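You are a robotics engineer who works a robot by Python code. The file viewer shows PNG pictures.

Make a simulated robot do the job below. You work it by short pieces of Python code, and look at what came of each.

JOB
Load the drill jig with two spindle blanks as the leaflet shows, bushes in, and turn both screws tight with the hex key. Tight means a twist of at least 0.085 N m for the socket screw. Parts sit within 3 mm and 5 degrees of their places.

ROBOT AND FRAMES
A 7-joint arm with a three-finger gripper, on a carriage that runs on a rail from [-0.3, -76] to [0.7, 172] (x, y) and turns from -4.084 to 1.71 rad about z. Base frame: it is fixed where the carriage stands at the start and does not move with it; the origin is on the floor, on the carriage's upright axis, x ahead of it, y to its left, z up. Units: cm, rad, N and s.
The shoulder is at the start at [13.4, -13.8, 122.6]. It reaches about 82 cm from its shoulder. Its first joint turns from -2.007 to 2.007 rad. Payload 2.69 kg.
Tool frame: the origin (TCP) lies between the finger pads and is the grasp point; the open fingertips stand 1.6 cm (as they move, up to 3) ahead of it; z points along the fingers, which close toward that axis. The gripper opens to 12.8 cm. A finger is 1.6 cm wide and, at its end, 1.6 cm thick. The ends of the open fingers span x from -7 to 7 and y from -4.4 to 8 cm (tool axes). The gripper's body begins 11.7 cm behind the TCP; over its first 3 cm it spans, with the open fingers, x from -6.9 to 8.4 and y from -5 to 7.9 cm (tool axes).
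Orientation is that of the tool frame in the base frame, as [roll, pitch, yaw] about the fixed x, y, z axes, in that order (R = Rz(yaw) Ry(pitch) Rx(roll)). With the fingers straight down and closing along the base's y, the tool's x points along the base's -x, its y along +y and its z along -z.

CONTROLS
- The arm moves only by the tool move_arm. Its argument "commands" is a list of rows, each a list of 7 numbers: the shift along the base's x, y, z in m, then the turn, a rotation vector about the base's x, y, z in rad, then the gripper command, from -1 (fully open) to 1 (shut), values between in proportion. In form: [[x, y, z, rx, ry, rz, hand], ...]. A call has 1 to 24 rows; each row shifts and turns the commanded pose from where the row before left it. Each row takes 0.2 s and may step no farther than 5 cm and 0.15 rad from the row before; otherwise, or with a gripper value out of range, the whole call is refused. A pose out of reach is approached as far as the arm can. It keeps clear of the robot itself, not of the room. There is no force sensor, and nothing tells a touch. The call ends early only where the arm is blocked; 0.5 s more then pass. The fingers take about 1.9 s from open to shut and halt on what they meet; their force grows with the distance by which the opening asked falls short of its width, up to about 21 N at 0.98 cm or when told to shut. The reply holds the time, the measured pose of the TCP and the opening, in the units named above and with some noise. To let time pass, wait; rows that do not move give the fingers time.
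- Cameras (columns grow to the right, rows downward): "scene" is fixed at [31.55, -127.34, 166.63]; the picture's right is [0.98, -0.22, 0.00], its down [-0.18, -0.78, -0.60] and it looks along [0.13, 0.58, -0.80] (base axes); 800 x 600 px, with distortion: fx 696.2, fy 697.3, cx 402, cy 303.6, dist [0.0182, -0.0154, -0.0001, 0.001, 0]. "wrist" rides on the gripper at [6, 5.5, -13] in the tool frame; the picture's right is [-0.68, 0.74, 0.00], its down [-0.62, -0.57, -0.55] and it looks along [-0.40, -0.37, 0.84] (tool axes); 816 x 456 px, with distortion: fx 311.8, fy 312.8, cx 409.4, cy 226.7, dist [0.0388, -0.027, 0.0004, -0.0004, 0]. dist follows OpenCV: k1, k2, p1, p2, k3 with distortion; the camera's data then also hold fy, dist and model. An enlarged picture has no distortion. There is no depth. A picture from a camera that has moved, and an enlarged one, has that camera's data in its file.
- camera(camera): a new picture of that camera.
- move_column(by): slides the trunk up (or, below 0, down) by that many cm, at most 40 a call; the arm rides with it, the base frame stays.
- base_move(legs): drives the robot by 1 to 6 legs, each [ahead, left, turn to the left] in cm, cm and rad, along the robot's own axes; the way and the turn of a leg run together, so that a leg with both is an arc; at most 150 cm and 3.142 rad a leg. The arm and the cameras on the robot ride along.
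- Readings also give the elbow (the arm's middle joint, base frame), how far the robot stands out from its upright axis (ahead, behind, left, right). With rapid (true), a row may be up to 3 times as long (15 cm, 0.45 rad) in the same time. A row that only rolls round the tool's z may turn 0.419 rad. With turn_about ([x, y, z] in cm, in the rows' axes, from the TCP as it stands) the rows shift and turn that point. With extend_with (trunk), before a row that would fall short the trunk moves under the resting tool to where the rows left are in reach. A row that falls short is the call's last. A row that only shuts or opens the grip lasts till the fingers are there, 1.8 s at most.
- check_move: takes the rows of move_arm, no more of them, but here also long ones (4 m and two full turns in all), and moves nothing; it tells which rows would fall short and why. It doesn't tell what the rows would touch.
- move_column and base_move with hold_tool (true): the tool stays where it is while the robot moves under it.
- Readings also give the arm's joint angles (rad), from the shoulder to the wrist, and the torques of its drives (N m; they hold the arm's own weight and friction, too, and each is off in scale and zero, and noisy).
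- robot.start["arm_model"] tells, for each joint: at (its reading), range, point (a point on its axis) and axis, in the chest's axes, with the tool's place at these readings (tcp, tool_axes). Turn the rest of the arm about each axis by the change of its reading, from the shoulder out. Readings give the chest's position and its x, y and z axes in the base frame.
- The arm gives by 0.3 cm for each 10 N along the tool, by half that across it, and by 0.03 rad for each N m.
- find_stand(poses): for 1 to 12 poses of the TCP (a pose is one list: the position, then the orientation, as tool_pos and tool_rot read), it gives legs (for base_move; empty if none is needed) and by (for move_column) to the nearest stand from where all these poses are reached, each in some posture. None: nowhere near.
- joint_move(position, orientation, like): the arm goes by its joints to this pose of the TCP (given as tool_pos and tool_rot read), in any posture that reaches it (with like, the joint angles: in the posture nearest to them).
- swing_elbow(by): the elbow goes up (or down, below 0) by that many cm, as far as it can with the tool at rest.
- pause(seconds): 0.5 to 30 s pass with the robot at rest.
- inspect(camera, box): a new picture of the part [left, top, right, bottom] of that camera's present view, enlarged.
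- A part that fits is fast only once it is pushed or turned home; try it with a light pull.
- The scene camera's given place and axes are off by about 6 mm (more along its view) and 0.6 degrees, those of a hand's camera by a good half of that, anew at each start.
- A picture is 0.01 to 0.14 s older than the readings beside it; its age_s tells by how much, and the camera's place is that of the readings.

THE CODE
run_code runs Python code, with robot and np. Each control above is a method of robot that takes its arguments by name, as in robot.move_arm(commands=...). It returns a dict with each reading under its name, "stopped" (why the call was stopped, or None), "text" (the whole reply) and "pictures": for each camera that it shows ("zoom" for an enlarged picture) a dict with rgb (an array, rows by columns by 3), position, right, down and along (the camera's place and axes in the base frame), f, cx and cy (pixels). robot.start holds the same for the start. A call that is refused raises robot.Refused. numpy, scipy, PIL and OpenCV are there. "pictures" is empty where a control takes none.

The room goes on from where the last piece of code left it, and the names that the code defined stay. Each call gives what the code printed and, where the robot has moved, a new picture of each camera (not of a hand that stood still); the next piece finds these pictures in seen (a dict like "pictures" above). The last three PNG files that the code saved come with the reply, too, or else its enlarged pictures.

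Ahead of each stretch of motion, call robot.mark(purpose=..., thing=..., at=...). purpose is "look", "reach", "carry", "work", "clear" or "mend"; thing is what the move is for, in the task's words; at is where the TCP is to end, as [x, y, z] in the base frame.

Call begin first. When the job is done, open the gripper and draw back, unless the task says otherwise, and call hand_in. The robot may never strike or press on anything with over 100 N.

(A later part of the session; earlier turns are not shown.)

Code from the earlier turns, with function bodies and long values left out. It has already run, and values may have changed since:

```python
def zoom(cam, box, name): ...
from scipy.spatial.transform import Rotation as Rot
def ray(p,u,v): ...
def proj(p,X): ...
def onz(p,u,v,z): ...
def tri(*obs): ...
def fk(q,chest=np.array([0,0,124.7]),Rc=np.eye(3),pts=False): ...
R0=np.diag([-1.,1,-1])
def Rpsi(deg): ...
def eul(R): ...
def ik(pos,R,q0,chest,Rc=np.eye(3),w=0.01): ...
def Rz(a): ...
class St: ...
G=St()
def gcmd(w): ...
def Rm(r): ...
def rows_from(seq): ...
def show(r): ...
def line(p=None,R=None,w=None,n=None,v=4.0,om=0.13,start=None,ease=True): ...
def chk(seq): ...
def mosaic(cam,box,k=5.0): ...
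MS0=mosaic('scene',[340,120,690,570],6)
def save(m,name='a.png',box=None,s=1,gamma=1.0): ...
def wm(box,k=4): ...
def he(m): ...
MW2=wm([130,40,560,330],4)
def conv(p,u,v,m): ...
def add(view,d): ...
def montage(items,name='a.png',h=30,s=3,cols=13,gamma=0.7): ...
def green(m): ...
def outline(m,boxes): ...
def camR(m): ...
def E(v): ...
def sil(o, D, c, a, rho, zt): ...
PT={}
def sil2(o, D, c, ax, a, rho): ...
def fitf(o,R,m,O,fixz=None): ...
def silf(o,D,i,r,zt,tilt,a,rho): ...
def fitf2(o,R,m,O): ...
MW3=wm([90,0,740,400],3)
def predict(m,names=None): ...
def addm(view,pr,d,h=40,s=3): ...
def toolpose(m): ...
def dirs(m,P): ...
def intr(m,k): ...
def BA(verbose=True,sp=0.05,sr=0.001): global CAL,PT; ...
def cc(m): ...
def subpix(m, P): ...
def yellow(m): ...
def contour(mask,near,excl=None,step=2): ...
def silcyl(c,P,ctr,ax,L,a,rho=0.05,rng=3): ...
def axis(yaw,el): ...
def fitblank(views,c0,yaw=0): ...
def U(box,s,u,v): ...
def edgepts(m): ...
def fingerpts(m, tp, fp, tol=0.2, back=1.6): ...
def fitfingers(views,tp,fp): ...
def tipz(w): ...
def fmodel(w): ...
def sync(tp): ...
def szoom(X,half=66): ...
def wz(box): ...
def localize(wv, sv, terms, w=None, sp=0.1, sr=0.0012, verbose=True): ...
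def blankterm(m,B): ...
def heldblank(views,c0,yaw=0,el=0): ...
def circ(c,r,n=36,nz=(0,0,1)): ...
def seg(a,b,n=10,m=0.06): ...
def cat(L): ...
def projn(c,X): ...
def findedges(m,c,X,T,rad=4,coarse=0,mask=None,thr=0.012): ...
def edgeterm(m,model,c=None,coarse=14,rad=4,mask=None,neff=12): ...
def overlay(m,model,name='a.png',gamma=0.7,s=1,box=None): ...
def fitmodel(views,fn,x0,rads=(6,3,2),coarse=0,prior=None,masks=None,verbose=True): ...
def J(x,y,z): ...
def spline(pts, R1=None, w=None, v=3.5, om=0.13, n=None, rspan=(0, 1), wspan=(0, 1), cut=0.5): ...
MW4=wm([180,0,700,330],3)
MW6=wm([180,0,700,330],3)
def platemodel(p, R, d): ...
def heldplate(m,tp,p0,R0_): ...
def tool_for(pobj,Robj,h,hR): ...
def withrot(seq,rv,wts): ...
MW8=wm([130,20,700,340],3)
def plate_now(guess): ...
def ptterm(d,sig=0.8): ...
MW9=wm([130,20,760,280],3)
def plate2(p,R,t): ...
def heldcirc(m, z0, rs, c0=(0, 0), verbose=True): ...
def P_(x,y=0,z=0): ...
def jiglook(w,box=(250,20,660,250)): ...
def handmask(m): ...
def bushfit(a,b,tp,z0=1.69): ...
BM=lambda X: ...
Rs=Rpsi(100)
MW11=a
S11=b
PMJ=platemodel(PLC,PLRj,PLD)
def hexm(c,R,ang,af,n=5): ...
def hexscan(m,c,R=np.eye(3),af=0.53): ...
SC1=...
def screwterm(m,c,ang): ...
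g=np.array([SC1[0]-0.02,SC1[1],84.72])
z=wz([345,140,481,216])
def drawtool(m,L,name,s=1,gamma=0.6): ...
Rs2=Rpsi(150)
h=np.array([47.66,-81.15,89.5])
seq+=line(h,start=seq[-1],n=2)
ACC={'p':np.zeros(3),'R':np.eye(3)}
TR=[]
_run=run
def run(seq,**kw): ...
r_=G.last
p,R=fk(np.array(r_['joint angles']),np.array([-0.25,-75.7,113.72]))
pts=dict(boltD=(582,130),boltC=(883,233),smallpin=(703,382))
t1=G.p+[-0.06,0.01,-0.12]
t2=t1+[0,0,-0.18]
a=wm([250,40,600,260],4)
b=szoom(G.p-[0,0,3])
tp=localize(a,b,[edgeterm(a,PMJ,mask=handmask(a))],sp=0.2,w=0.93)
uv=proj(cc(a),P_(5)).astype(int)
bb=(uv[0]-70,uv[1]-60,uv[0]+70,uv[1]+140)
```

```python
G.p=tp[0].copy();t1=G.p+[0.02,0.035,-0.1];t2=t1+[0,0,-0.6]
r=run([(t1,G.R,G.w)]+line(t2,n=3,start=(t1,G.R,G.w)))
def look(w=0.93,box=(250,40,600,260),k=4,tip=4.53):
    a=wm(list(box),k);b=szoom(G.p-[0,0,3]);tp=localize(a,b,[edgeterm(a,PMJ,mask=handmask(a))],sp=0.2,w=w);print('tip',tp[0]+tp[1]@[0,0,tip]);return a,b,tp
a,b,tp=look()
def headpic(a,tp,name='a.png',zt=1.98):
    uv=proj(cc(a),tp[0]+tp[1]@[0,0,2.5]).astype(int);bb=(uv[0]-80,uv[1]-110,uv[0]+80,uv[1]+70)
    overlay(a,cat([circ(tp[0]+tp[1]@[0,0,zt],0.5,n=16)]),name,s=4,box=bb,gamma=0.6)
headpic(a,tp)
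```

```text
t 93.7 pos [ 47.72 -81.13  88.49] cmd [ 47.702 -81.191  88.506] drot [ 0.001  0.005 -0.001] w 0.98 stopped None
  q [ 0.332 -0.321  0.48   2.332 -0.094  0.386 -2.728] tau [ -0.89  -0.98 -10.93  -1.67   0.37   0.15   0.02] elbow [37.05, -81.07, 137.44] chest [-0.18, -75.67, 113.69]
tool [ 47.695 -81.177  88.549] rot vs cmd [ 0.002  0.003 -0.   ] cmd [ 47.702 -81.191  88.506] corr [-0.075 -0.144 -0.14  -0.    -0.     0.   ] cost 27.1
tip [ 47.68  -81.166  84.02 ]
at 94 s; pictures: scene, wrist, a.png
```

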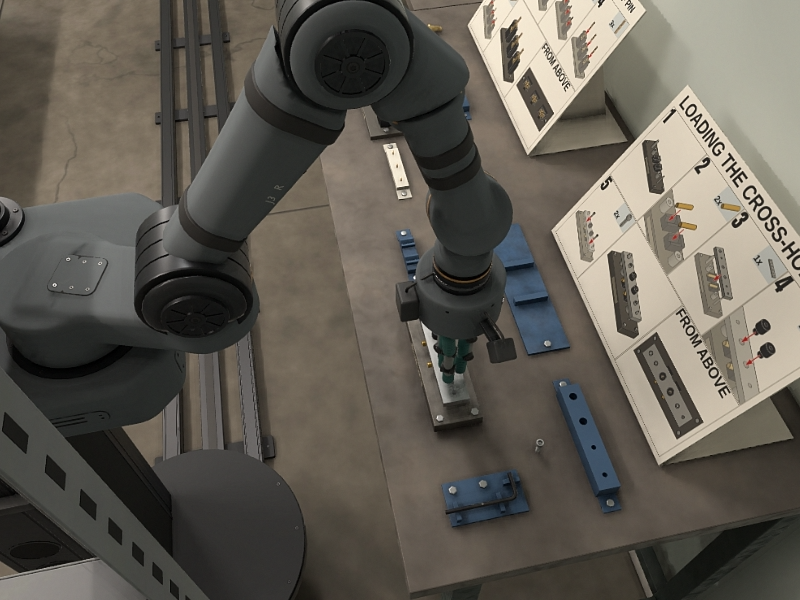

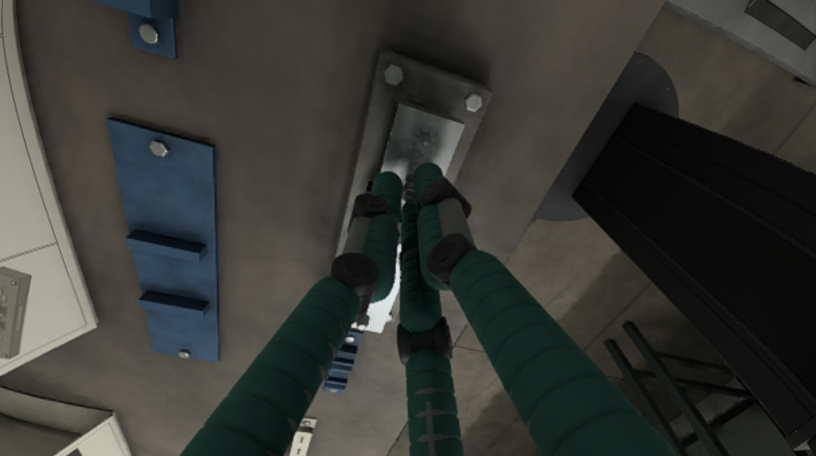

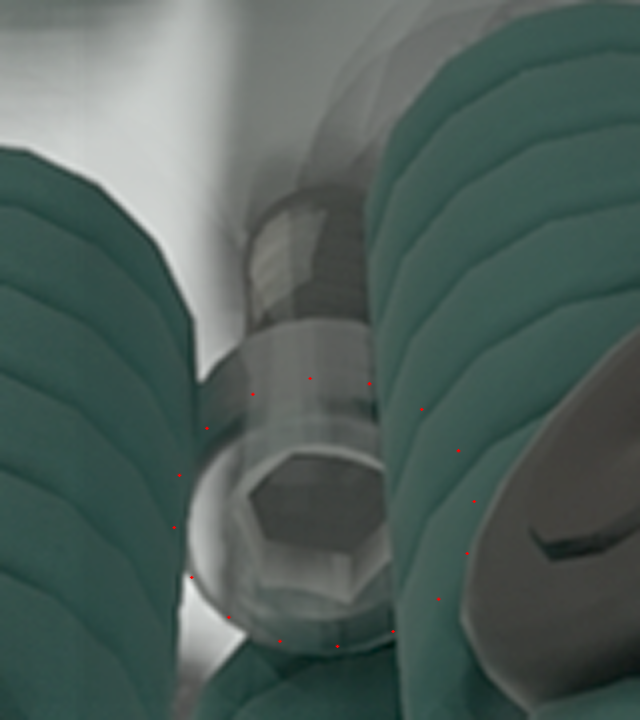

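```python
G.p=tp[0].copy();t2=G.p+[0,0.01,-0.70]
r=run(line(t2,n=4)+[(t2,G.R,G.w)])
a,b,tp=look();headpic(a,tp)
```

```text
t 94.8 pos [ 47.73 -81.01  87.97] cmd [ 47.695 -81.167  87.849] drot [ 0.001  0.005 -0.001] w 0.98 stopped None
  q [ 0.332 -0.321  0.506  2.334 -0.086  0.354 -2.719] tau [ -0.93  -0.99 -10.97  -1.32   0.33   0.15   0.04] elbow [37.66, -81.02, 136.99] chest [-0.18, -75.67, 113.69]
tool [ 47.686 -80.965  87.873] rot vs cmd [ 0.003  0.004 -0.003] cmd [ 47.695 -81.167  87.849] corr [-0.091 -0.091 -0.13  -0.     0.    -0.001] cost 42.3
tip [ 47.666 -80.951  83.343]
at 95 s; pictures: scene, wrist, a.png
```

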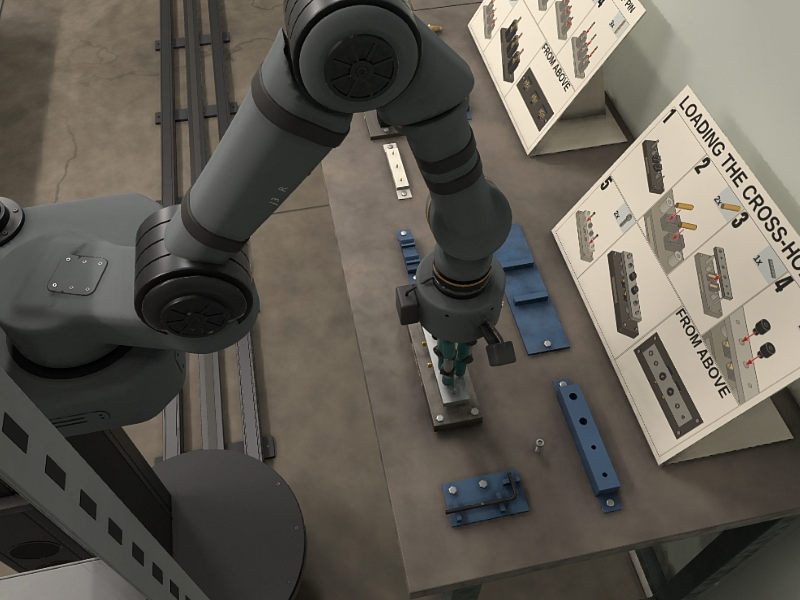

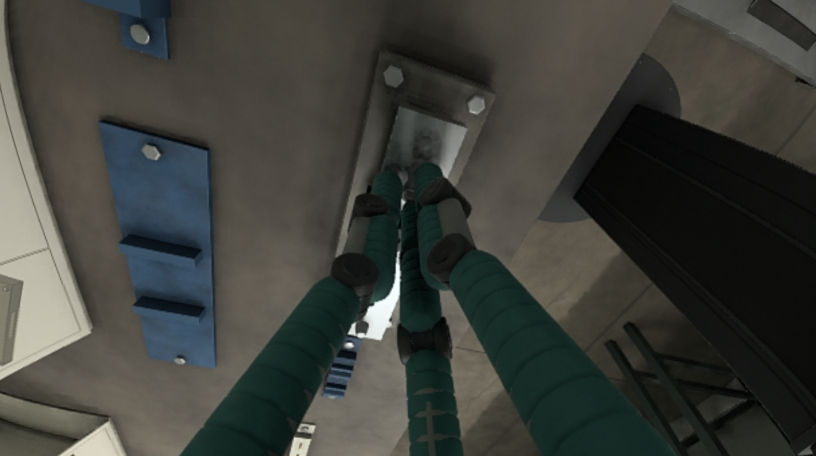

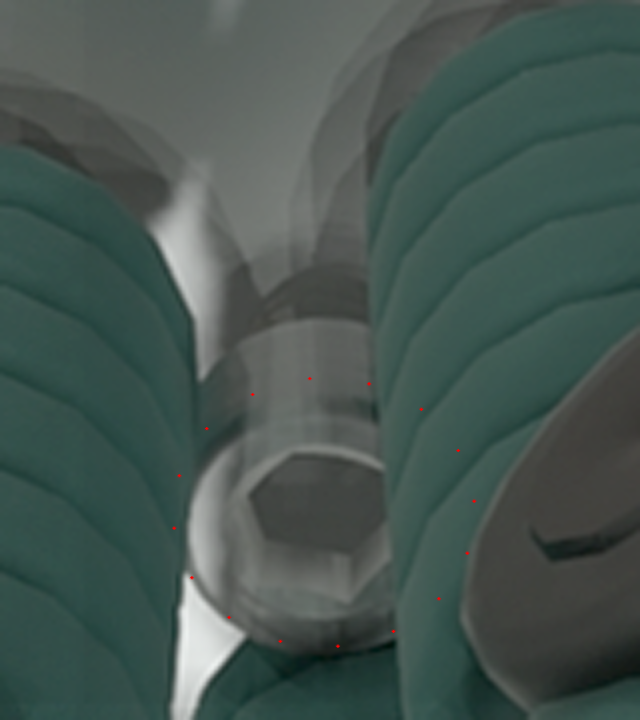

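```python
BOLT={}
for k,vs in dict(boltA=[MS0,MW6,MW3,MW2],boltB=[MS0,MW6,MW4,MW8,MW9],boltC=[MS0,MW11,MW4,S11],boltD=[MS0,MW8,MW9]).items():
    ang=hexscan(MS0,PT[k]-[0,0,0.05],af=1.0)
    x=fitmodel(vs,lambda x:hexm(x[:3],np.eye(3),x[3],x[4],4),np.r_[PT[k]-[0,0,0.05],ang,1.0],rads=(3,2,2));BOLT[k]=x
# fixed-point patches instead: bolt centres by the mid-points of opposite silhouette edges are unreliable, so use the base's edges too
def basem(x):
    cx,cy,z,yaw,hl,hw=x;R=Rz(yaw);c=np.array([cx,cy,z]);P=lambda a,b:c+R@np.array([a,b,0])
    return cat([seg(P(-hw,-hl),P(hw,-hl),16),seg(P(-hw,hl),P(hw,hl),16),seg(P(hw,-hl),P(hw,hl),40),seg(P(-hw,-hl),P(-hw,hl),40)])
xb=fitmodel([MS0,MW4,MW6,MW8,MW9,MW11],basem,[47.71,-76.16,81.93,-0.005,10.5,3.3],rads=(8,4,2))
STAT=cat([hexm(x[:3],np.eye(3),x[3],x[4],4) for x in BOLT.values()]);PMJ2=cat([PMJ,STAT])
a.pop('fit');a.pop('tfit')
tp=localize(a,b,[edgeterm(a,STAT,mask=handmask(a),rad=3)],sp=0.2,w=0.93)
tp=localize(a,b,[edgeterm(a,PMJ2,mask=handmask(a),coarse=0,rad=3,neff=20)],sp=0.2,w=0.93)
overlay(a,cat([PMJ2,basem(xb)]),'a.png',box=(400,0,1100,700),s=1.6)
```

```text
fit [ 45.367 -66.565  82.292   0.954   0.971] med 0.36 [22, 22, 24, 24]
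fit [ 50.182 -66.576  82.247   0.873   0.96 ] med 0.45 [23, 24, 22, 20, 23]
fit [ 45.269 -85.78   82.302   1.038   0.931] med 0.26 [21, 24, 24, 20]
fit [ 50.065 -85.776  82.272   1.041   0.951] med 0.34 [24, 24, 24]
fit [ 47.68  -76.172  81.864  -0.003  10.486   3.31 ] med 0.39 [112, 61, 72, 45, 47, 32]
tool [ 47.705 -81.071  87.891] rot vs cmd [ 0.003  0.004 -0.001] cmd [ 47.695 -81.167  87.849] corr [-0.072 -0.197 -0.113  0.     0.     0.001] cost 21.4
tool [ 47.701 -81.068  87.858] rot vs cmd [ 0.003  0.004 -0.002] cmd [ 47.695 -81.167  87.849] corr [-0.076 -0.194 -0.146 -0.     0.     0.   ] cost 32.0
at 95 s; pictures: a.png
```

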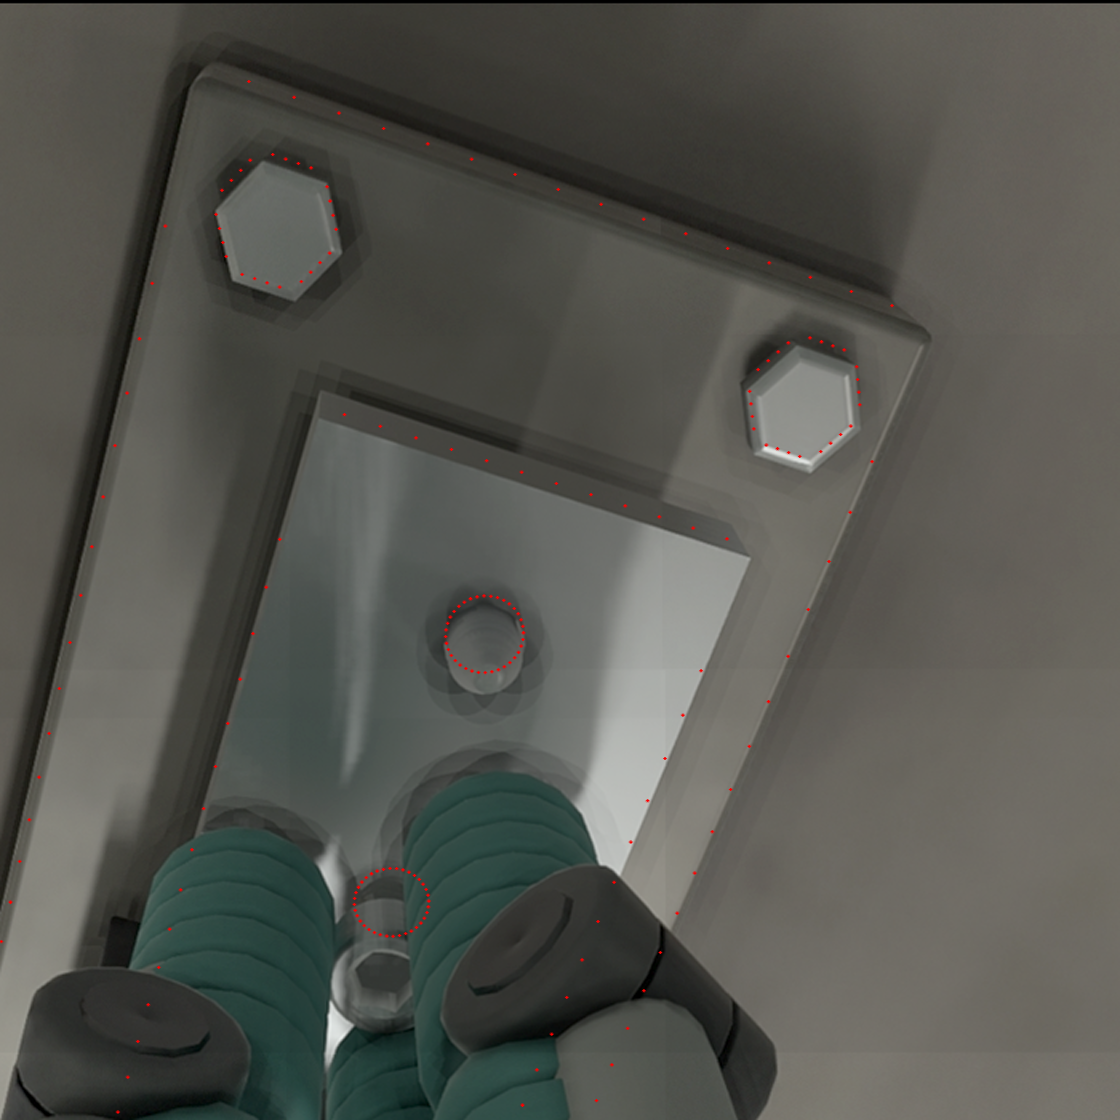

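```python
_toolpose=toolpose
def toolpose(m):
    p,R=_toolpose(m);return p+np.array([-0.03,-0.09,-0.05])+R@np.array([0,0.1,0]),R
def loc(a,b,model,w=None,mask=None,extra=[],sp=0.12,verbose=True):
    a.pop('fit',None);a.pop('tfit',None);mk=handmask(a) if mask is None else mask
    tp=localize(a,b,[edgeterm(a,model,mask=mk,coarse=int(a['f']/60),rad=5,neff=20)]+extra,w=w,sp=sp,verbose=False)
    for rad in (4,2.5): tp=localize(a,b,[edgeterm(a,model,mask=mk,coarse=0,rad=rad,neff=20)]+extra,w=w,sp=sp,verbose=verbose and rad<3)
    return tp
def look(w=0.93,box=(250,40,600,260),k=4,tip=4.53):
    a=wm(list(box),k);b=szoom(G.p-[0,0,3]);tp=loc(a,b,PMJ2,w=w);print('tip',tp[0]+tp[1]@[0,0,tip]);return a,b,tp
tp=loc(a,b,PMJ2,w=0.93);print('tip',tp[0]+tp[1]@[0,0,4.53])
overlay(a,PMJ2,'a.png',box=(400,0,1100,700),s=1.3)
for t in TR: print((t[2]-TR[0][2]-t[0]).round(3),t[2])
```

```text
tool [ 47.72 -81.15  87.87] rot vs cmd [ 0.004  0.003 -0.   ] cmd [ 47.695 -81.167  87.849] corr [ 0.023 -0.1   -0.084  0.    -0.001  0.002] cost 23.1
tip [ 47.705 -81.133  83.34 ]
[0. 0. 0.] [ 47.783 -81.137  89.657]
[-0.02  -0.043 -0.003] [ 47.703 -81.17   89.354]
[-0.026  0.02  -0.002] [ 47.716 -81.072  88.655]
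[-0.013  0.006 -0.031] [ 47.73  -81.076  87.926]
at 95 s; pictures: a.png
```

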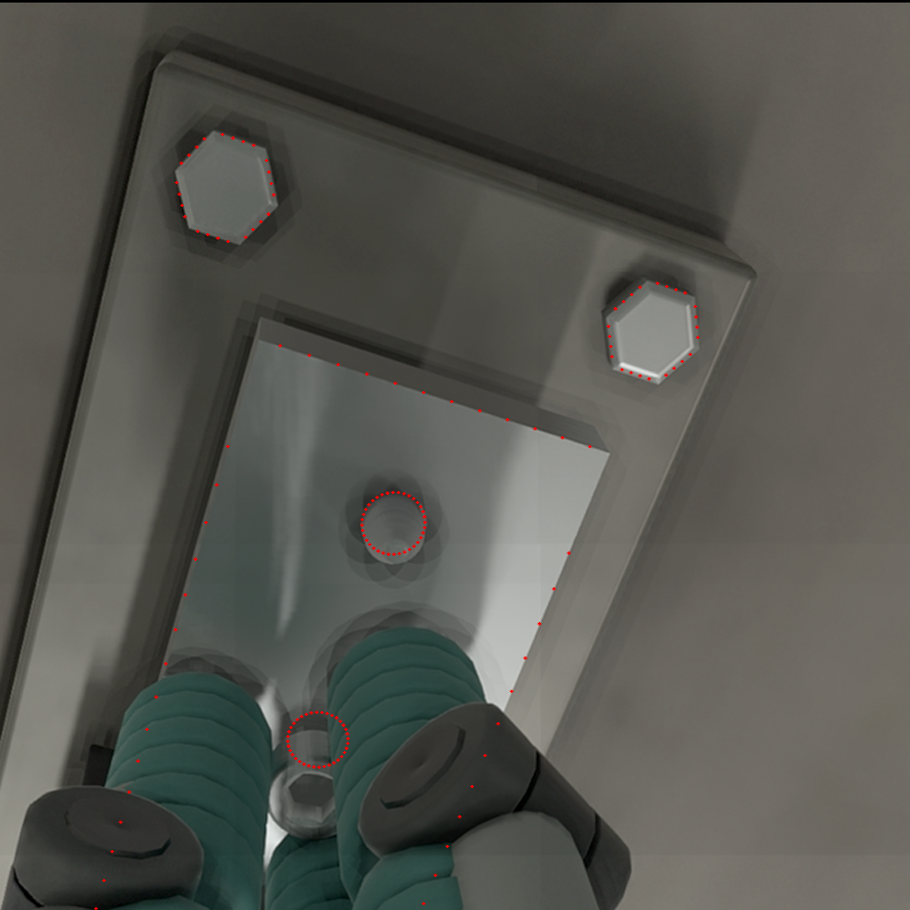

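```python
G.p=tp[0].copy();t2=G.p+[-0.01,0,-0.40]
r=run(line(t2,n=3)+[(t2,G.R,G.w)])
a,b,tp=look();headpic(a,tp)
def trk(n=3):
    for t in TR[-n:]: print('err',(t[2]-TR[0][2]-t[0]).round(3),'rot',Rot.from_matrix(t[3]@(t[1]@TR[0][3]).T).as_rotvec(),'fk',t[2])
trk()
```

```text
t 95.7 pos [ 47.83 -81.18  87.63] cmd [ 47.71 -81.15  87.47] drot [-0.     0.003  0.001] w 0.97 stopped None
  q [ 0.333 -0.321  0.513  2.335 -0.086  0.342 -2.716] tau [-0.35 -1.06 -9.28 -1.24  0.4  -0.08 -0.01] elbow [37.78, -80.94, 136.98] chest [-0.32, -75.68, 113.57]
tool [ 47.695 -81.223  87.649] rot vs cmd [0.002 0.003 0.001] cmd [ 47.71 -81.15  87.47] corr [ 0.145  0.067  0.021  0.001 -0.001  0.002] cost 22.6
tip [ 47.681 -81.215  83.119]
err [-0.026  0.02  -0.002] rot [ 0.    -0.    -0.001] fk [ 47.716 -81.072  88.655]
err [-0.013  0.006 -0.031] rot [ 0.     0.    -0.001] fk [ 47.73  -81.076  87.926]
err [ 0.05  -0.063  0.167] rot [-0.001 -0.002  0.001] fk [ 47.783 -81.145  87.725]
at 96 s; pictures: scene, wrist, a.png
```

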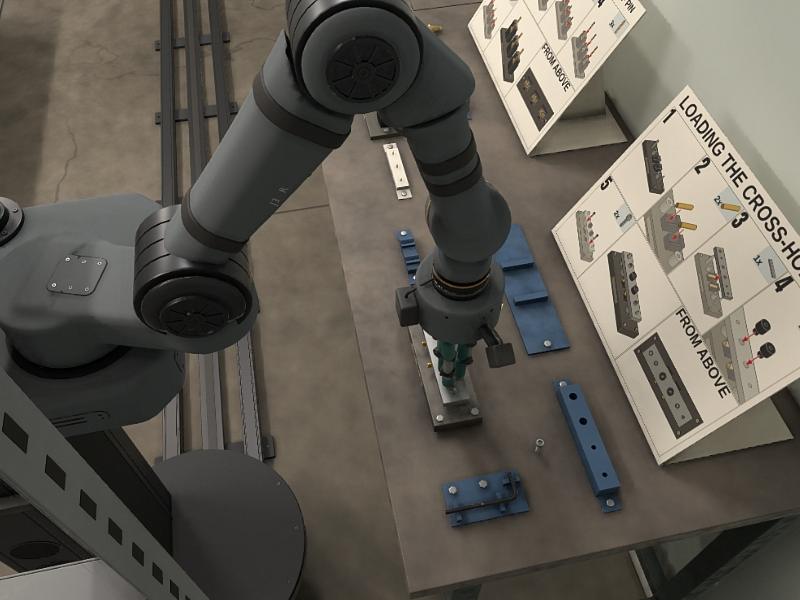

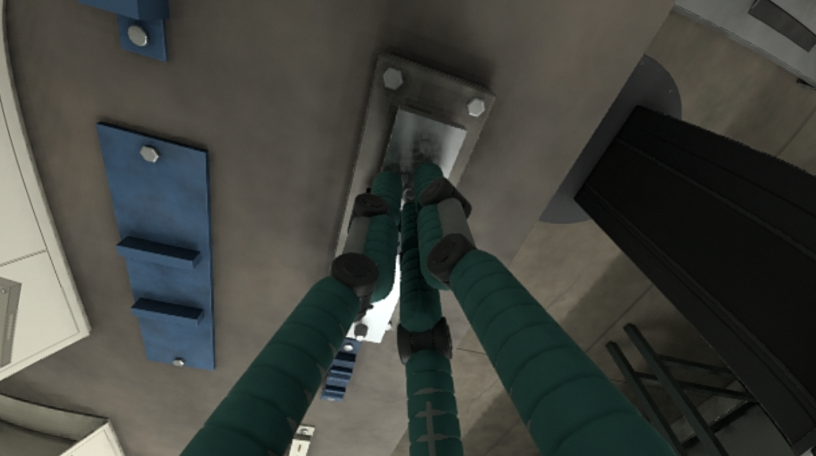

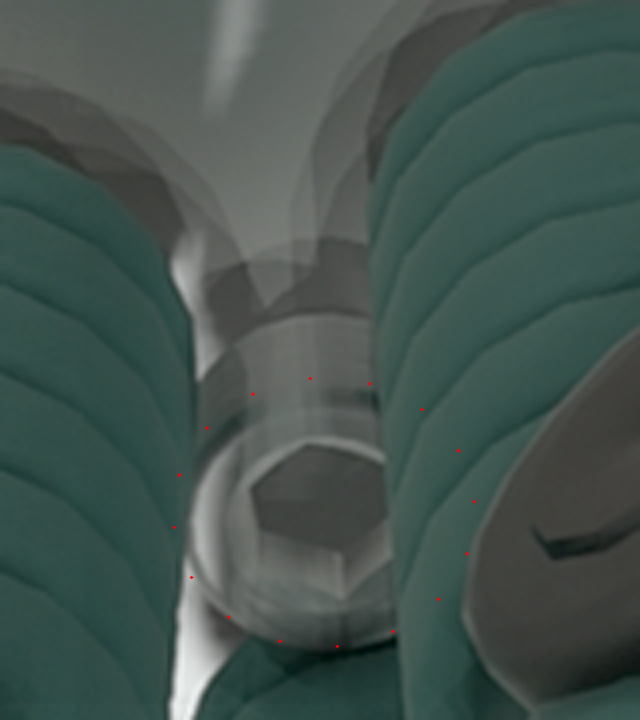

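```python
robot.mark(purpose='work',thing='socket screw',at=[47.69,-81.15,87.55])
def roll(deg,w=None,step=0.40,p=None,R=None):
    p=G.p if p is None else p;R=G.R if R is None else R;w=G.w if w is None else w
    a=np.radians(deg);n=int(np.ceil(abs(a)/step+0.8));wt=np.ones(n);wt[0]=wt[-1]=0.6 if n>2 else 1;f=np.cumsum(wt)/wt.sum()
    assert abs(a)*wt.max()/wt.sum()<0.418
    return [(p,Rz(a*fi)@R,w) for fi in f]
z0=TR[-1][2][2]
r=run(roll(-318));trk(2)
a,b,tp=look();headpic(a,tp);overlay(a,PMJ2,'b.png')
```

```text
t 99.1 pos [ 47.68 -81.26  87.54] cmd [ 47.71 -81.15  87.47] drot [-0.001  0.001 -0.005] w 0.96 stopped None
  q [-0.463  0.88   0.576  2.182 -0.122  0.445  2.416] tau [ -0.31  -0.75 -10.85  -1.35   0.35   0.17   0.09] elbow [36.84, -76.36, 135.61] chest [-0.29, -75.64, 113.56]
err [ 0.05  -0.063  0.167] rot [-0.001 -0.002  0.001] fk [ 47.783 -81.145  87.725]
err [-0.057 -0.047  0.036] rot [-0.    -0.002 -0.004] fk [ 47.675 -81.129  87.593]
tool [ 47.717 -81.198  87.528] rot vs cmd [-0.003  0.003 -0.004] cmd [ 47.71 -81.15  87.47] corr [ 0.128  0.029  0.059 -0.001  0.     0.   ] cost 21.1
tip [ 47.703 -81.211  82.998]
at 99 s; pictures: scene, wrist, a.png, b.png
```

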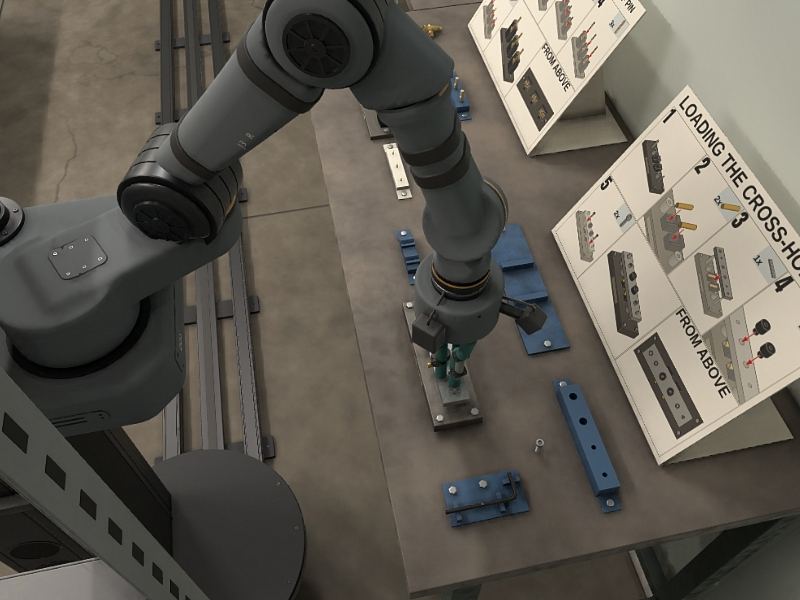

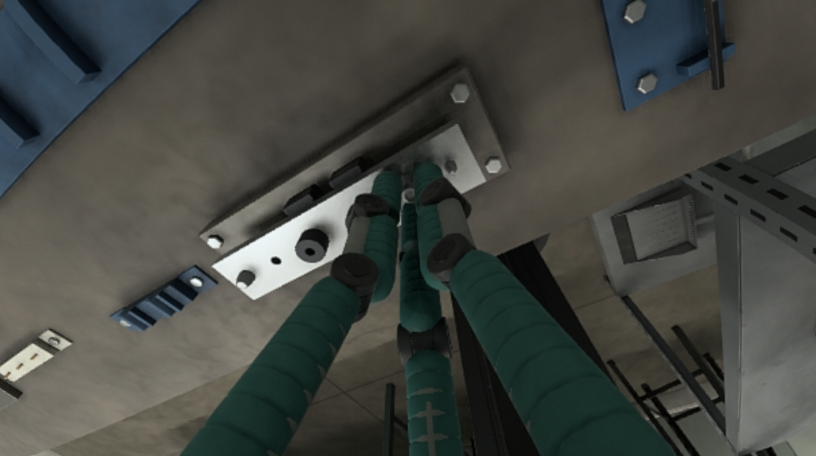

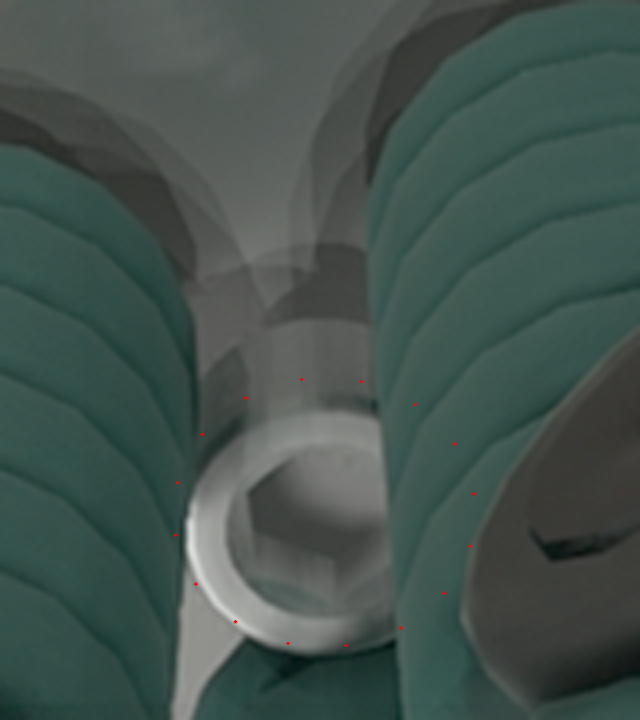

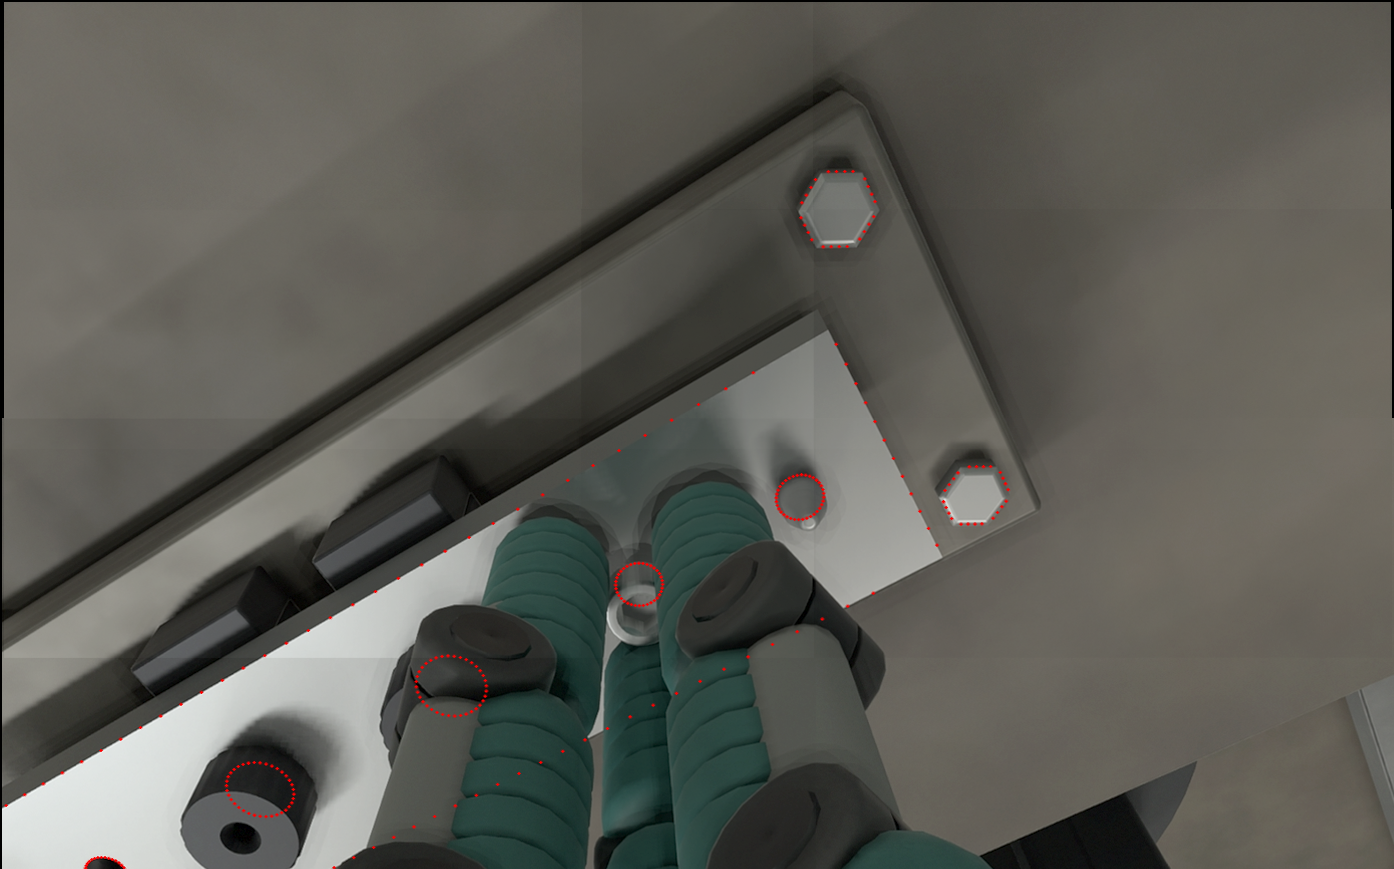

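```python
ax5=np.array([47.685,-81.16]);G.p=np.array([47.715,-81.19,87.47])
def psi(R): return np.degrees(np.arctan2((R@R0.T)[1,0],(R@R0.T)[0,0]))
seq=[(G.p,G.R,1.25),(G.p,G.R,1.25),(G.p+[0,0,0.6],G.R,1.25),(np.r_[ax5,88.6],G.R,1.25)]
back=roll(326,p=seq[-1][0],w=0.3);seq+=[(p,R,1.25 if i<1 else 0.3) for i,(p,R,w) in enumerate(back)]
r=run(seq);trk(1)
a,b,tp=look(w=0.3);z=wz([345,140,481,216]);print(fitfingers([z],toolpose(z),fmodel(0.3)));save(z,'a.png',gamma=0.6)
```

```text
t 103.6 pos [ 47.55 -81.03  88.7 ] cmd [ 47.685 -81.16   88.6  ] drot [-0.005  0.003  0.007] w 0.29 stopped None
  q [ 0.351 -0.353  0.476  2.334 -0.105  0.384 -2.85 ] tau [ -0.08  -1.11 -10.58  -1.8    0.29   0.24  -0.03] elbow [36.82, -81.11, 137.71] chest [-0.27, -75.67, 113.56]
err [-0.035 -0.053  0.055] rot [-0.003 -0.004  0.006] fk [ 47.668 -81.105  88.742]
tool [ 47.67  -81.121  88.705] rot vs cmd [-0.003  0.001  0.005] cmd [ 47.685 -81.16   88.6  ] corr [ 0.036  0.011  0.145  0.    -0.    -0.001] cost 21.8
tip [ 47.666 -81.135  84.175]
fingers r,ztip,lean [ 0.921  2.47  -0.029] rms 0.022 201
[ 0.921  2.47  -0.029]
at 104 s; pictures: scene, wrist, a.png
```

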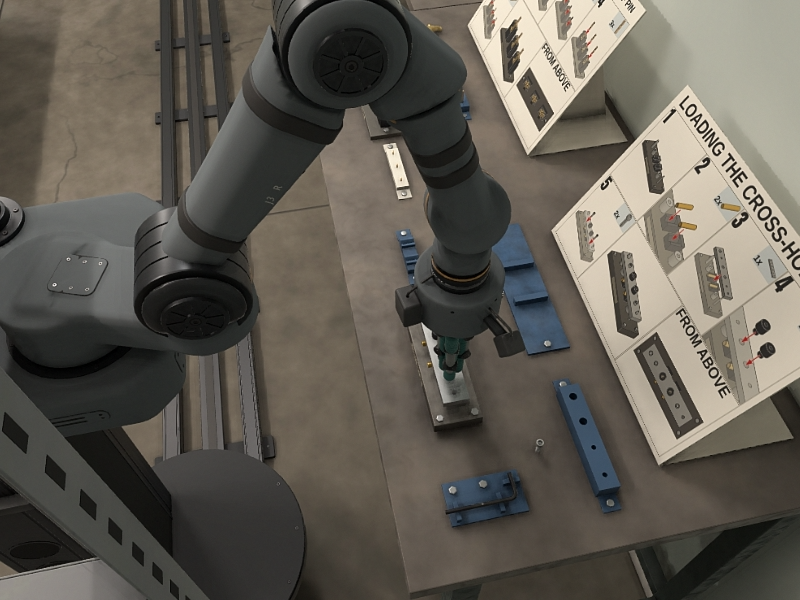

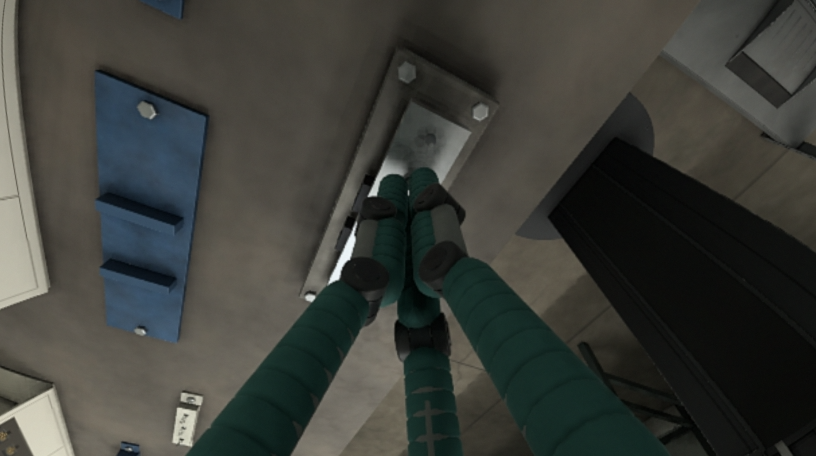

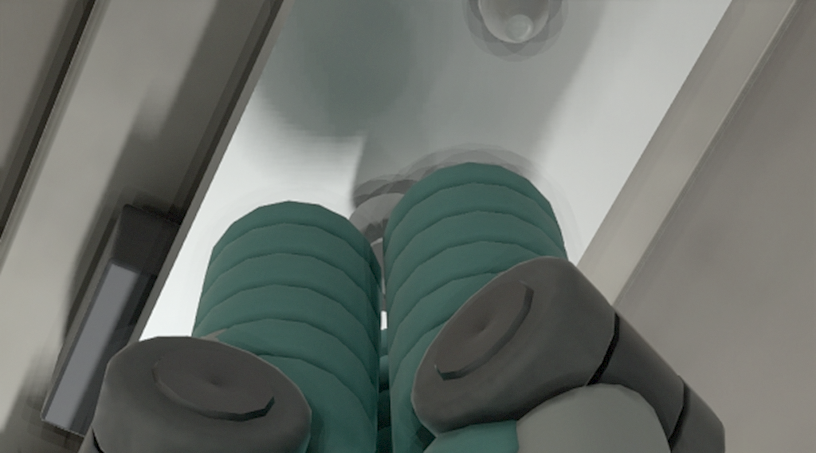

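```python
p=G.p+[0.01,-0.02,-0.84]
r=run(line(p,n=2)+[(p,G.R,G.w)]);trk(1);a,b,tp=look(w=0.27,tip=2.47)
r=run(roll(-350));trk(1);a,b,tp=look(w=0.27,tip=2.47);print(psi(G.R))
save(a,'a.png',gamma=0.7)
```

```text
t 104.2 pos [ 47.59 -81.16  88.01] cmd [ 47.695 -81.18   87.76 ] drot [-0.003 -0.002  0.003] w 0.26 stopped None
  q [ 0.351 -0.353  0.497  2.335 -0.098  0.354 -2.84 ] tau [-0.57 -0.83 -8.52 -0.22  0.28  0.29  0.07] elbow [37.4, -81.21, 137.48] chest [-0.42, -75.74, 113.65]
err [ 0.099 -0.033  0.313] rot [-0.003 -0.008  0.005] fk [ 47.812 -81.105  88.161]
tool [ 47.65  -81.181  88.136] rot vs cmd [-0.001 -0.002  0.003] cmd [ 47.695 -81.18   87.76 ] corr [ 0.126  0.177  0.092  0.    -0.     0.   ] cost 16.4
tip [ 47.655 -81.184  85.666]
t 108.1 pos [ 47.71 -81.18  88.  ] cmd [ 47.695 -81.18   87.76 ] drot [ 0.001 -0.002 -0.001] w 0.26 stopped None
  q [-0.513  0.948  0.572  2.155 -0.12   0.476  2.796] tau [-0.5  -0.61 -9.83 -1.06  0.32  0.12  0.08] elbow [36.36, -76.11, 135.78] chest [-0.38, -75.74, 113.63]
err [ 0.008 -0.043  0.201] rot [-0.001 -0.008 -0.   ] fk [ 47.721 -81.115  88.048]
tool [ 47.674 -81.191  88.001] rot vs cmd [-0.002 -0.004  0.   ] cmd [ 47.695 -81.18   87.76 ] corr [-0.035  0.073  0.018 -0.    -0.     0.002] cost 17.5
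tip [ 47.684 -81.195  85.531]
168.00000000000003
at 108 s; pictures: scene, wrist, a.png
```

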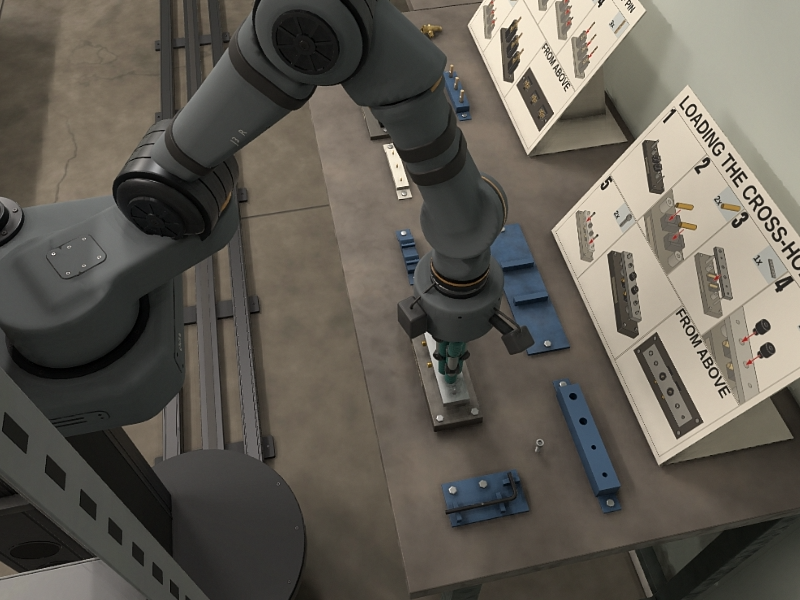

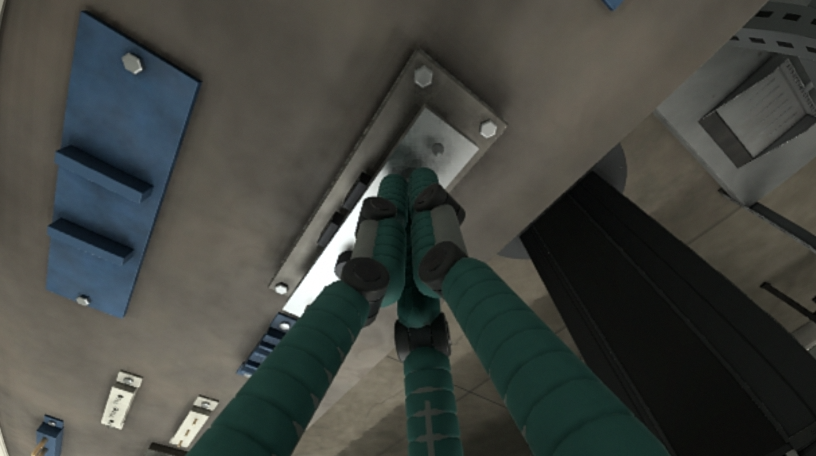

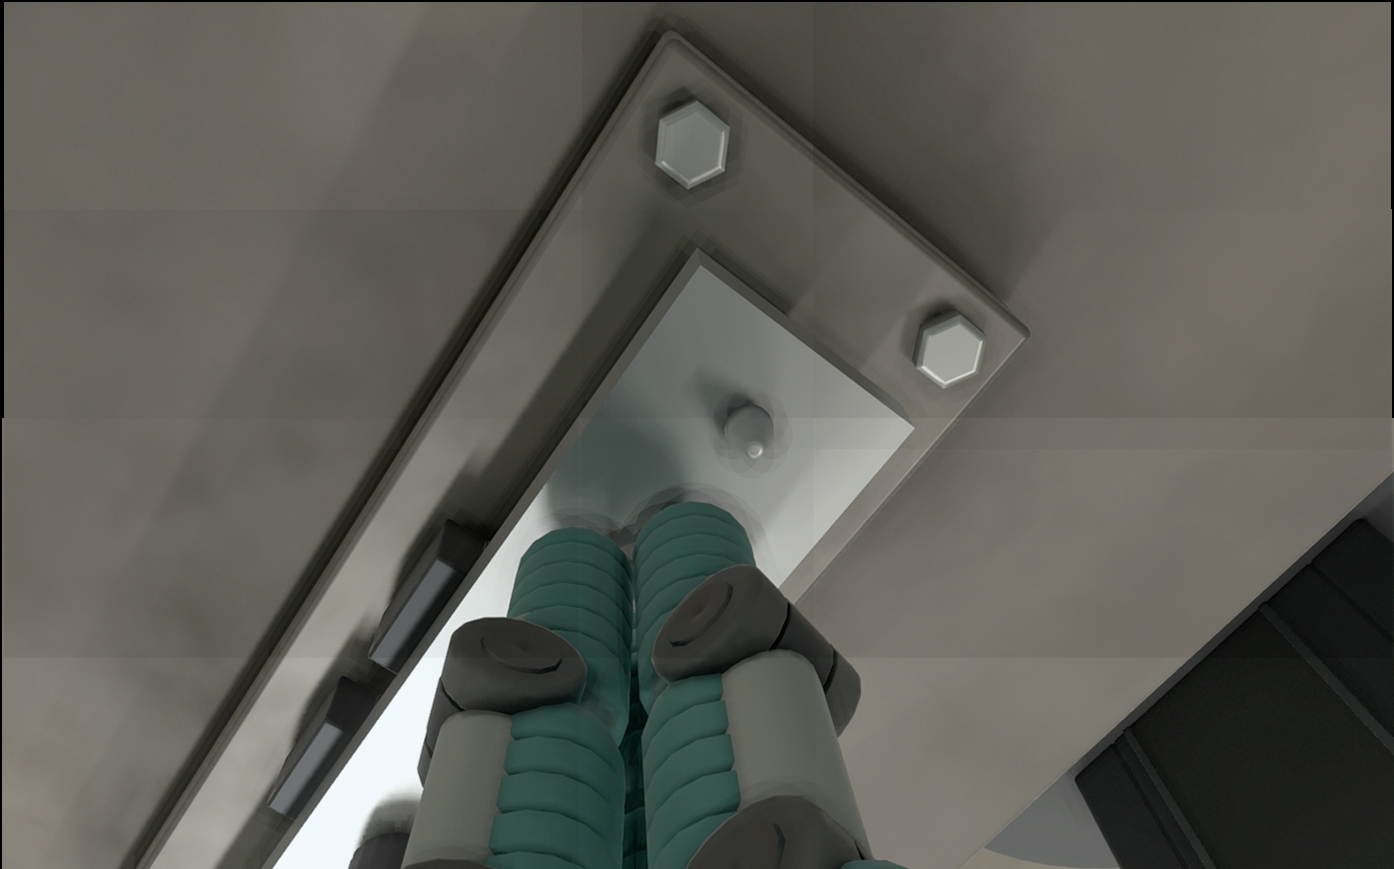

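```python
def stroke(deg=350,dz=0.11,lift=0.65,meas=False):
    p0=G.p.copy();up=p0+[0,0,lift];p1=p0-[0,0,dz]
    seq=[(up,G.R,G.w)];seq+=roll(deg,p=up);seq+=line(p1,n=2,start=seq[-1])
    r=run(seq)
    if meas: trk(1);look(w=0.27,tip=2.47)
    r=run(roll(-deg));trk(1);return look(w=0.27,tip=2.47)
a,b,tp=stroke(dz=0.08)
```

```text
t 112.3 pos [ 47.69 -81.17  88.  ] cmd [ 47.695 -81.18   87.68 ] drot [-0.003 -0.002 -0.001] w 0.26 stopped None
  q [ 0.382 -0.401  0.504  2.33  -0.101  0.356 -2.817] tau [-0.47 -1.16 -7.73 -0.89  0.39  0.05  0.02] elbow [37.07, -81.23, 137.12] chest [-0.4, -75.74, 113.65]
t 116.1 pos [ 47.7  -81.24  87.89] cmd [ 47.695 -81.18   87.68 ] drot [-0.004 -0.001  0.005] w 0.26 stopped None
  q [-0.543  0.981  0.581  2.135 -0.133  0.49   2.789] tau [ -0.26  -0.93 -10.87  -1.4    0.37   0.12  -0.05] elbow [35.82, -75.5, 135.99] chest [-0.37, -75.75, 113.62]
err [0.039 0.017 0.253] rot [-0.004 -0.005  0.008] fk [ 47.751 -81.055  88.02 ]
tool [ 47.695 -81.187  87.911] rot vs cmd [-0.003  0.     0.006] cmd [ 47.695 -81.18   87.68 ] corr [-0.05   0.086  0.038 -0.    -0.     0.001] cost 18.6
tip [ 47.694 -81.195  85.441]
at 116 s; pictures: scene, wrist, 417_zoom.png, 418_zoom.png, 419_zoom.png
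```

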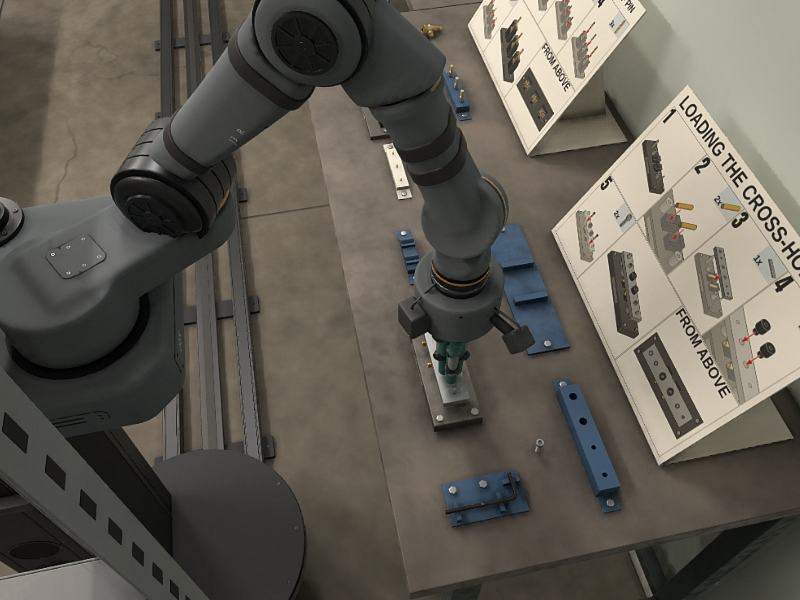

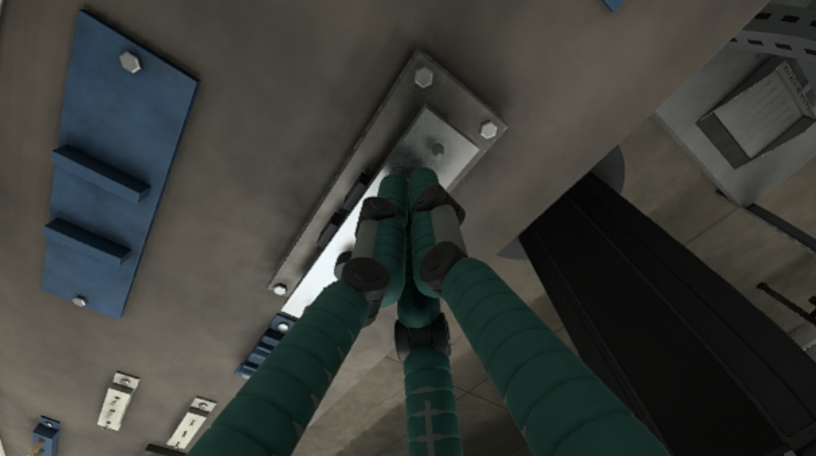

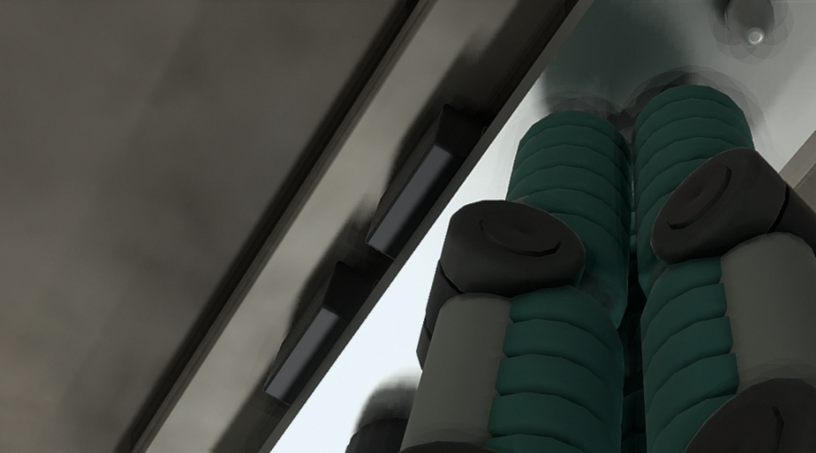

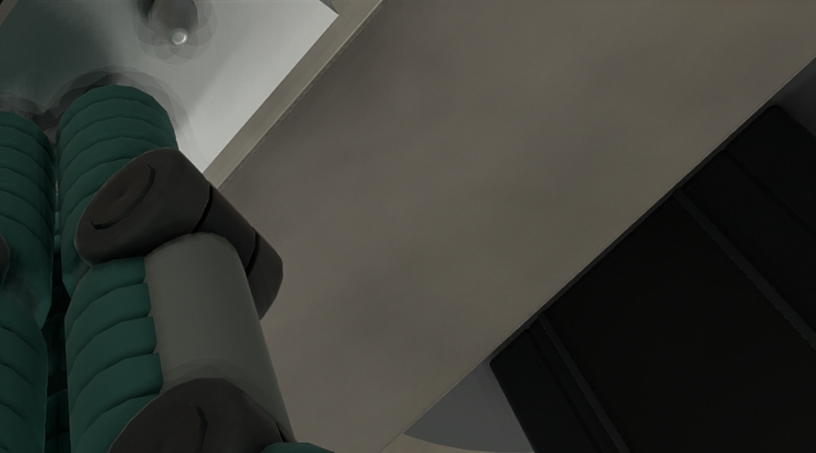

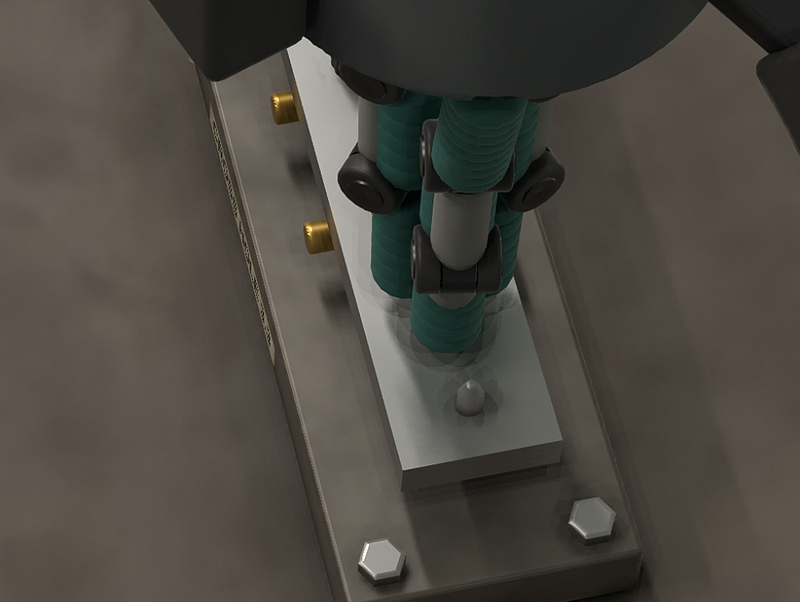

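```python
a,b,tp=stroke(dz=0.08)
a,b,tp=stroke(dz=0.07)
save(a,'a.png',gamma=0.7,s=0.5)
```

```text
t 120.4 pos [ 47.71 -81.2   87.89] cmd [ 47.695 -81.18   87.6  ] drot [ 0.002  0.003 -0.001] w 0.26 stopped None
  q [ 0.358 -0.36   0.506  2.33  -0.086  0.354 -2.847] tau [-0.35 -1.17 -8.85 -0.62  0.4   0.25  0.03] elbow [37.45, -81.38, 137.05] chest [-0.4, -75.75, 113.65]
t 124.3 pos [ 47.63 -81.04  87.79] cmd [ 47.695 -81.18   87.6  ] drot [-0.001  0.002 -0.001] w 0.26 stopped None
  q [-0.504  0.934  0.576  2.154 -0.127  0.476  2.806] tau [ -1.13  -0.84 -10.45  -0.78   0.48   0.49  -0.07] elbow [36.56, -76.09, 136.14] chest [-0.22, -75.8, 113.73]
err [ 0.06  -0.073  0.249] rot [-0.002 -0.004  0.001] fk [ 47.773 -81.145  87.936]
tool [ 47.711 -81.21   87.831] rot vs cmd [-0.002  0.003 -0.   ] cmd [ 47.695 -81.18   87.6  ] corr [ 0.086  0.035  0.009 -0.     0.    -0.001] cost 15.5
tip [ 47.705 -81.214  85.361]
t 128.5 pos [ 47.64 -81.18  87.72] cmd [ 47.695 -81.18   87.53 ] drot [-0.002 -0.004  0.002] w 0.26 stopped None
  q [ 0.346 -0.34   0.508  2.34  -0.087  0.337 -2.847] tau [-0.44 -0.83 -7.98 -1.07  0.36  0.12  0.06] elbow [37.76, -81.29, 137.05] chest [-0.43, -75.77, 113.64]
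t 132.4 pos [ 47.71 -81.14  87.68] cmd [ 47.695 -81.18   87.53 ] drot [ 0.002 -0.002  0.004] w 0.26 stopped None
  q [-0.513  0.949  0.585  2.149 -0.117  0.475  2.789] tau [ -1.15  -0.59 -10.8   -1.48   0.55   0.1    0.02] elbow [36.41, -76.08, 135.78] chest [-0.42, -75.78, 113.61]
err [-0.013 -0.034  0.101] rot [ 0.003 -0.003  0.003] fk [ 47.699 -81.106  87.718]
tool [ 47.727 -81.236  87.76 ] rot vs cmd [ 0.002 -0.001  0.002] cmd [ 47.695 -81.18   87.53 ] corr [ 0.044 -0.054  0.079 -0.    -0.     0.001] cost 15.9
tip [ 47.729 -81.231  85.29 ]
at 132 s; pictures: scene, wrist, a.png
```

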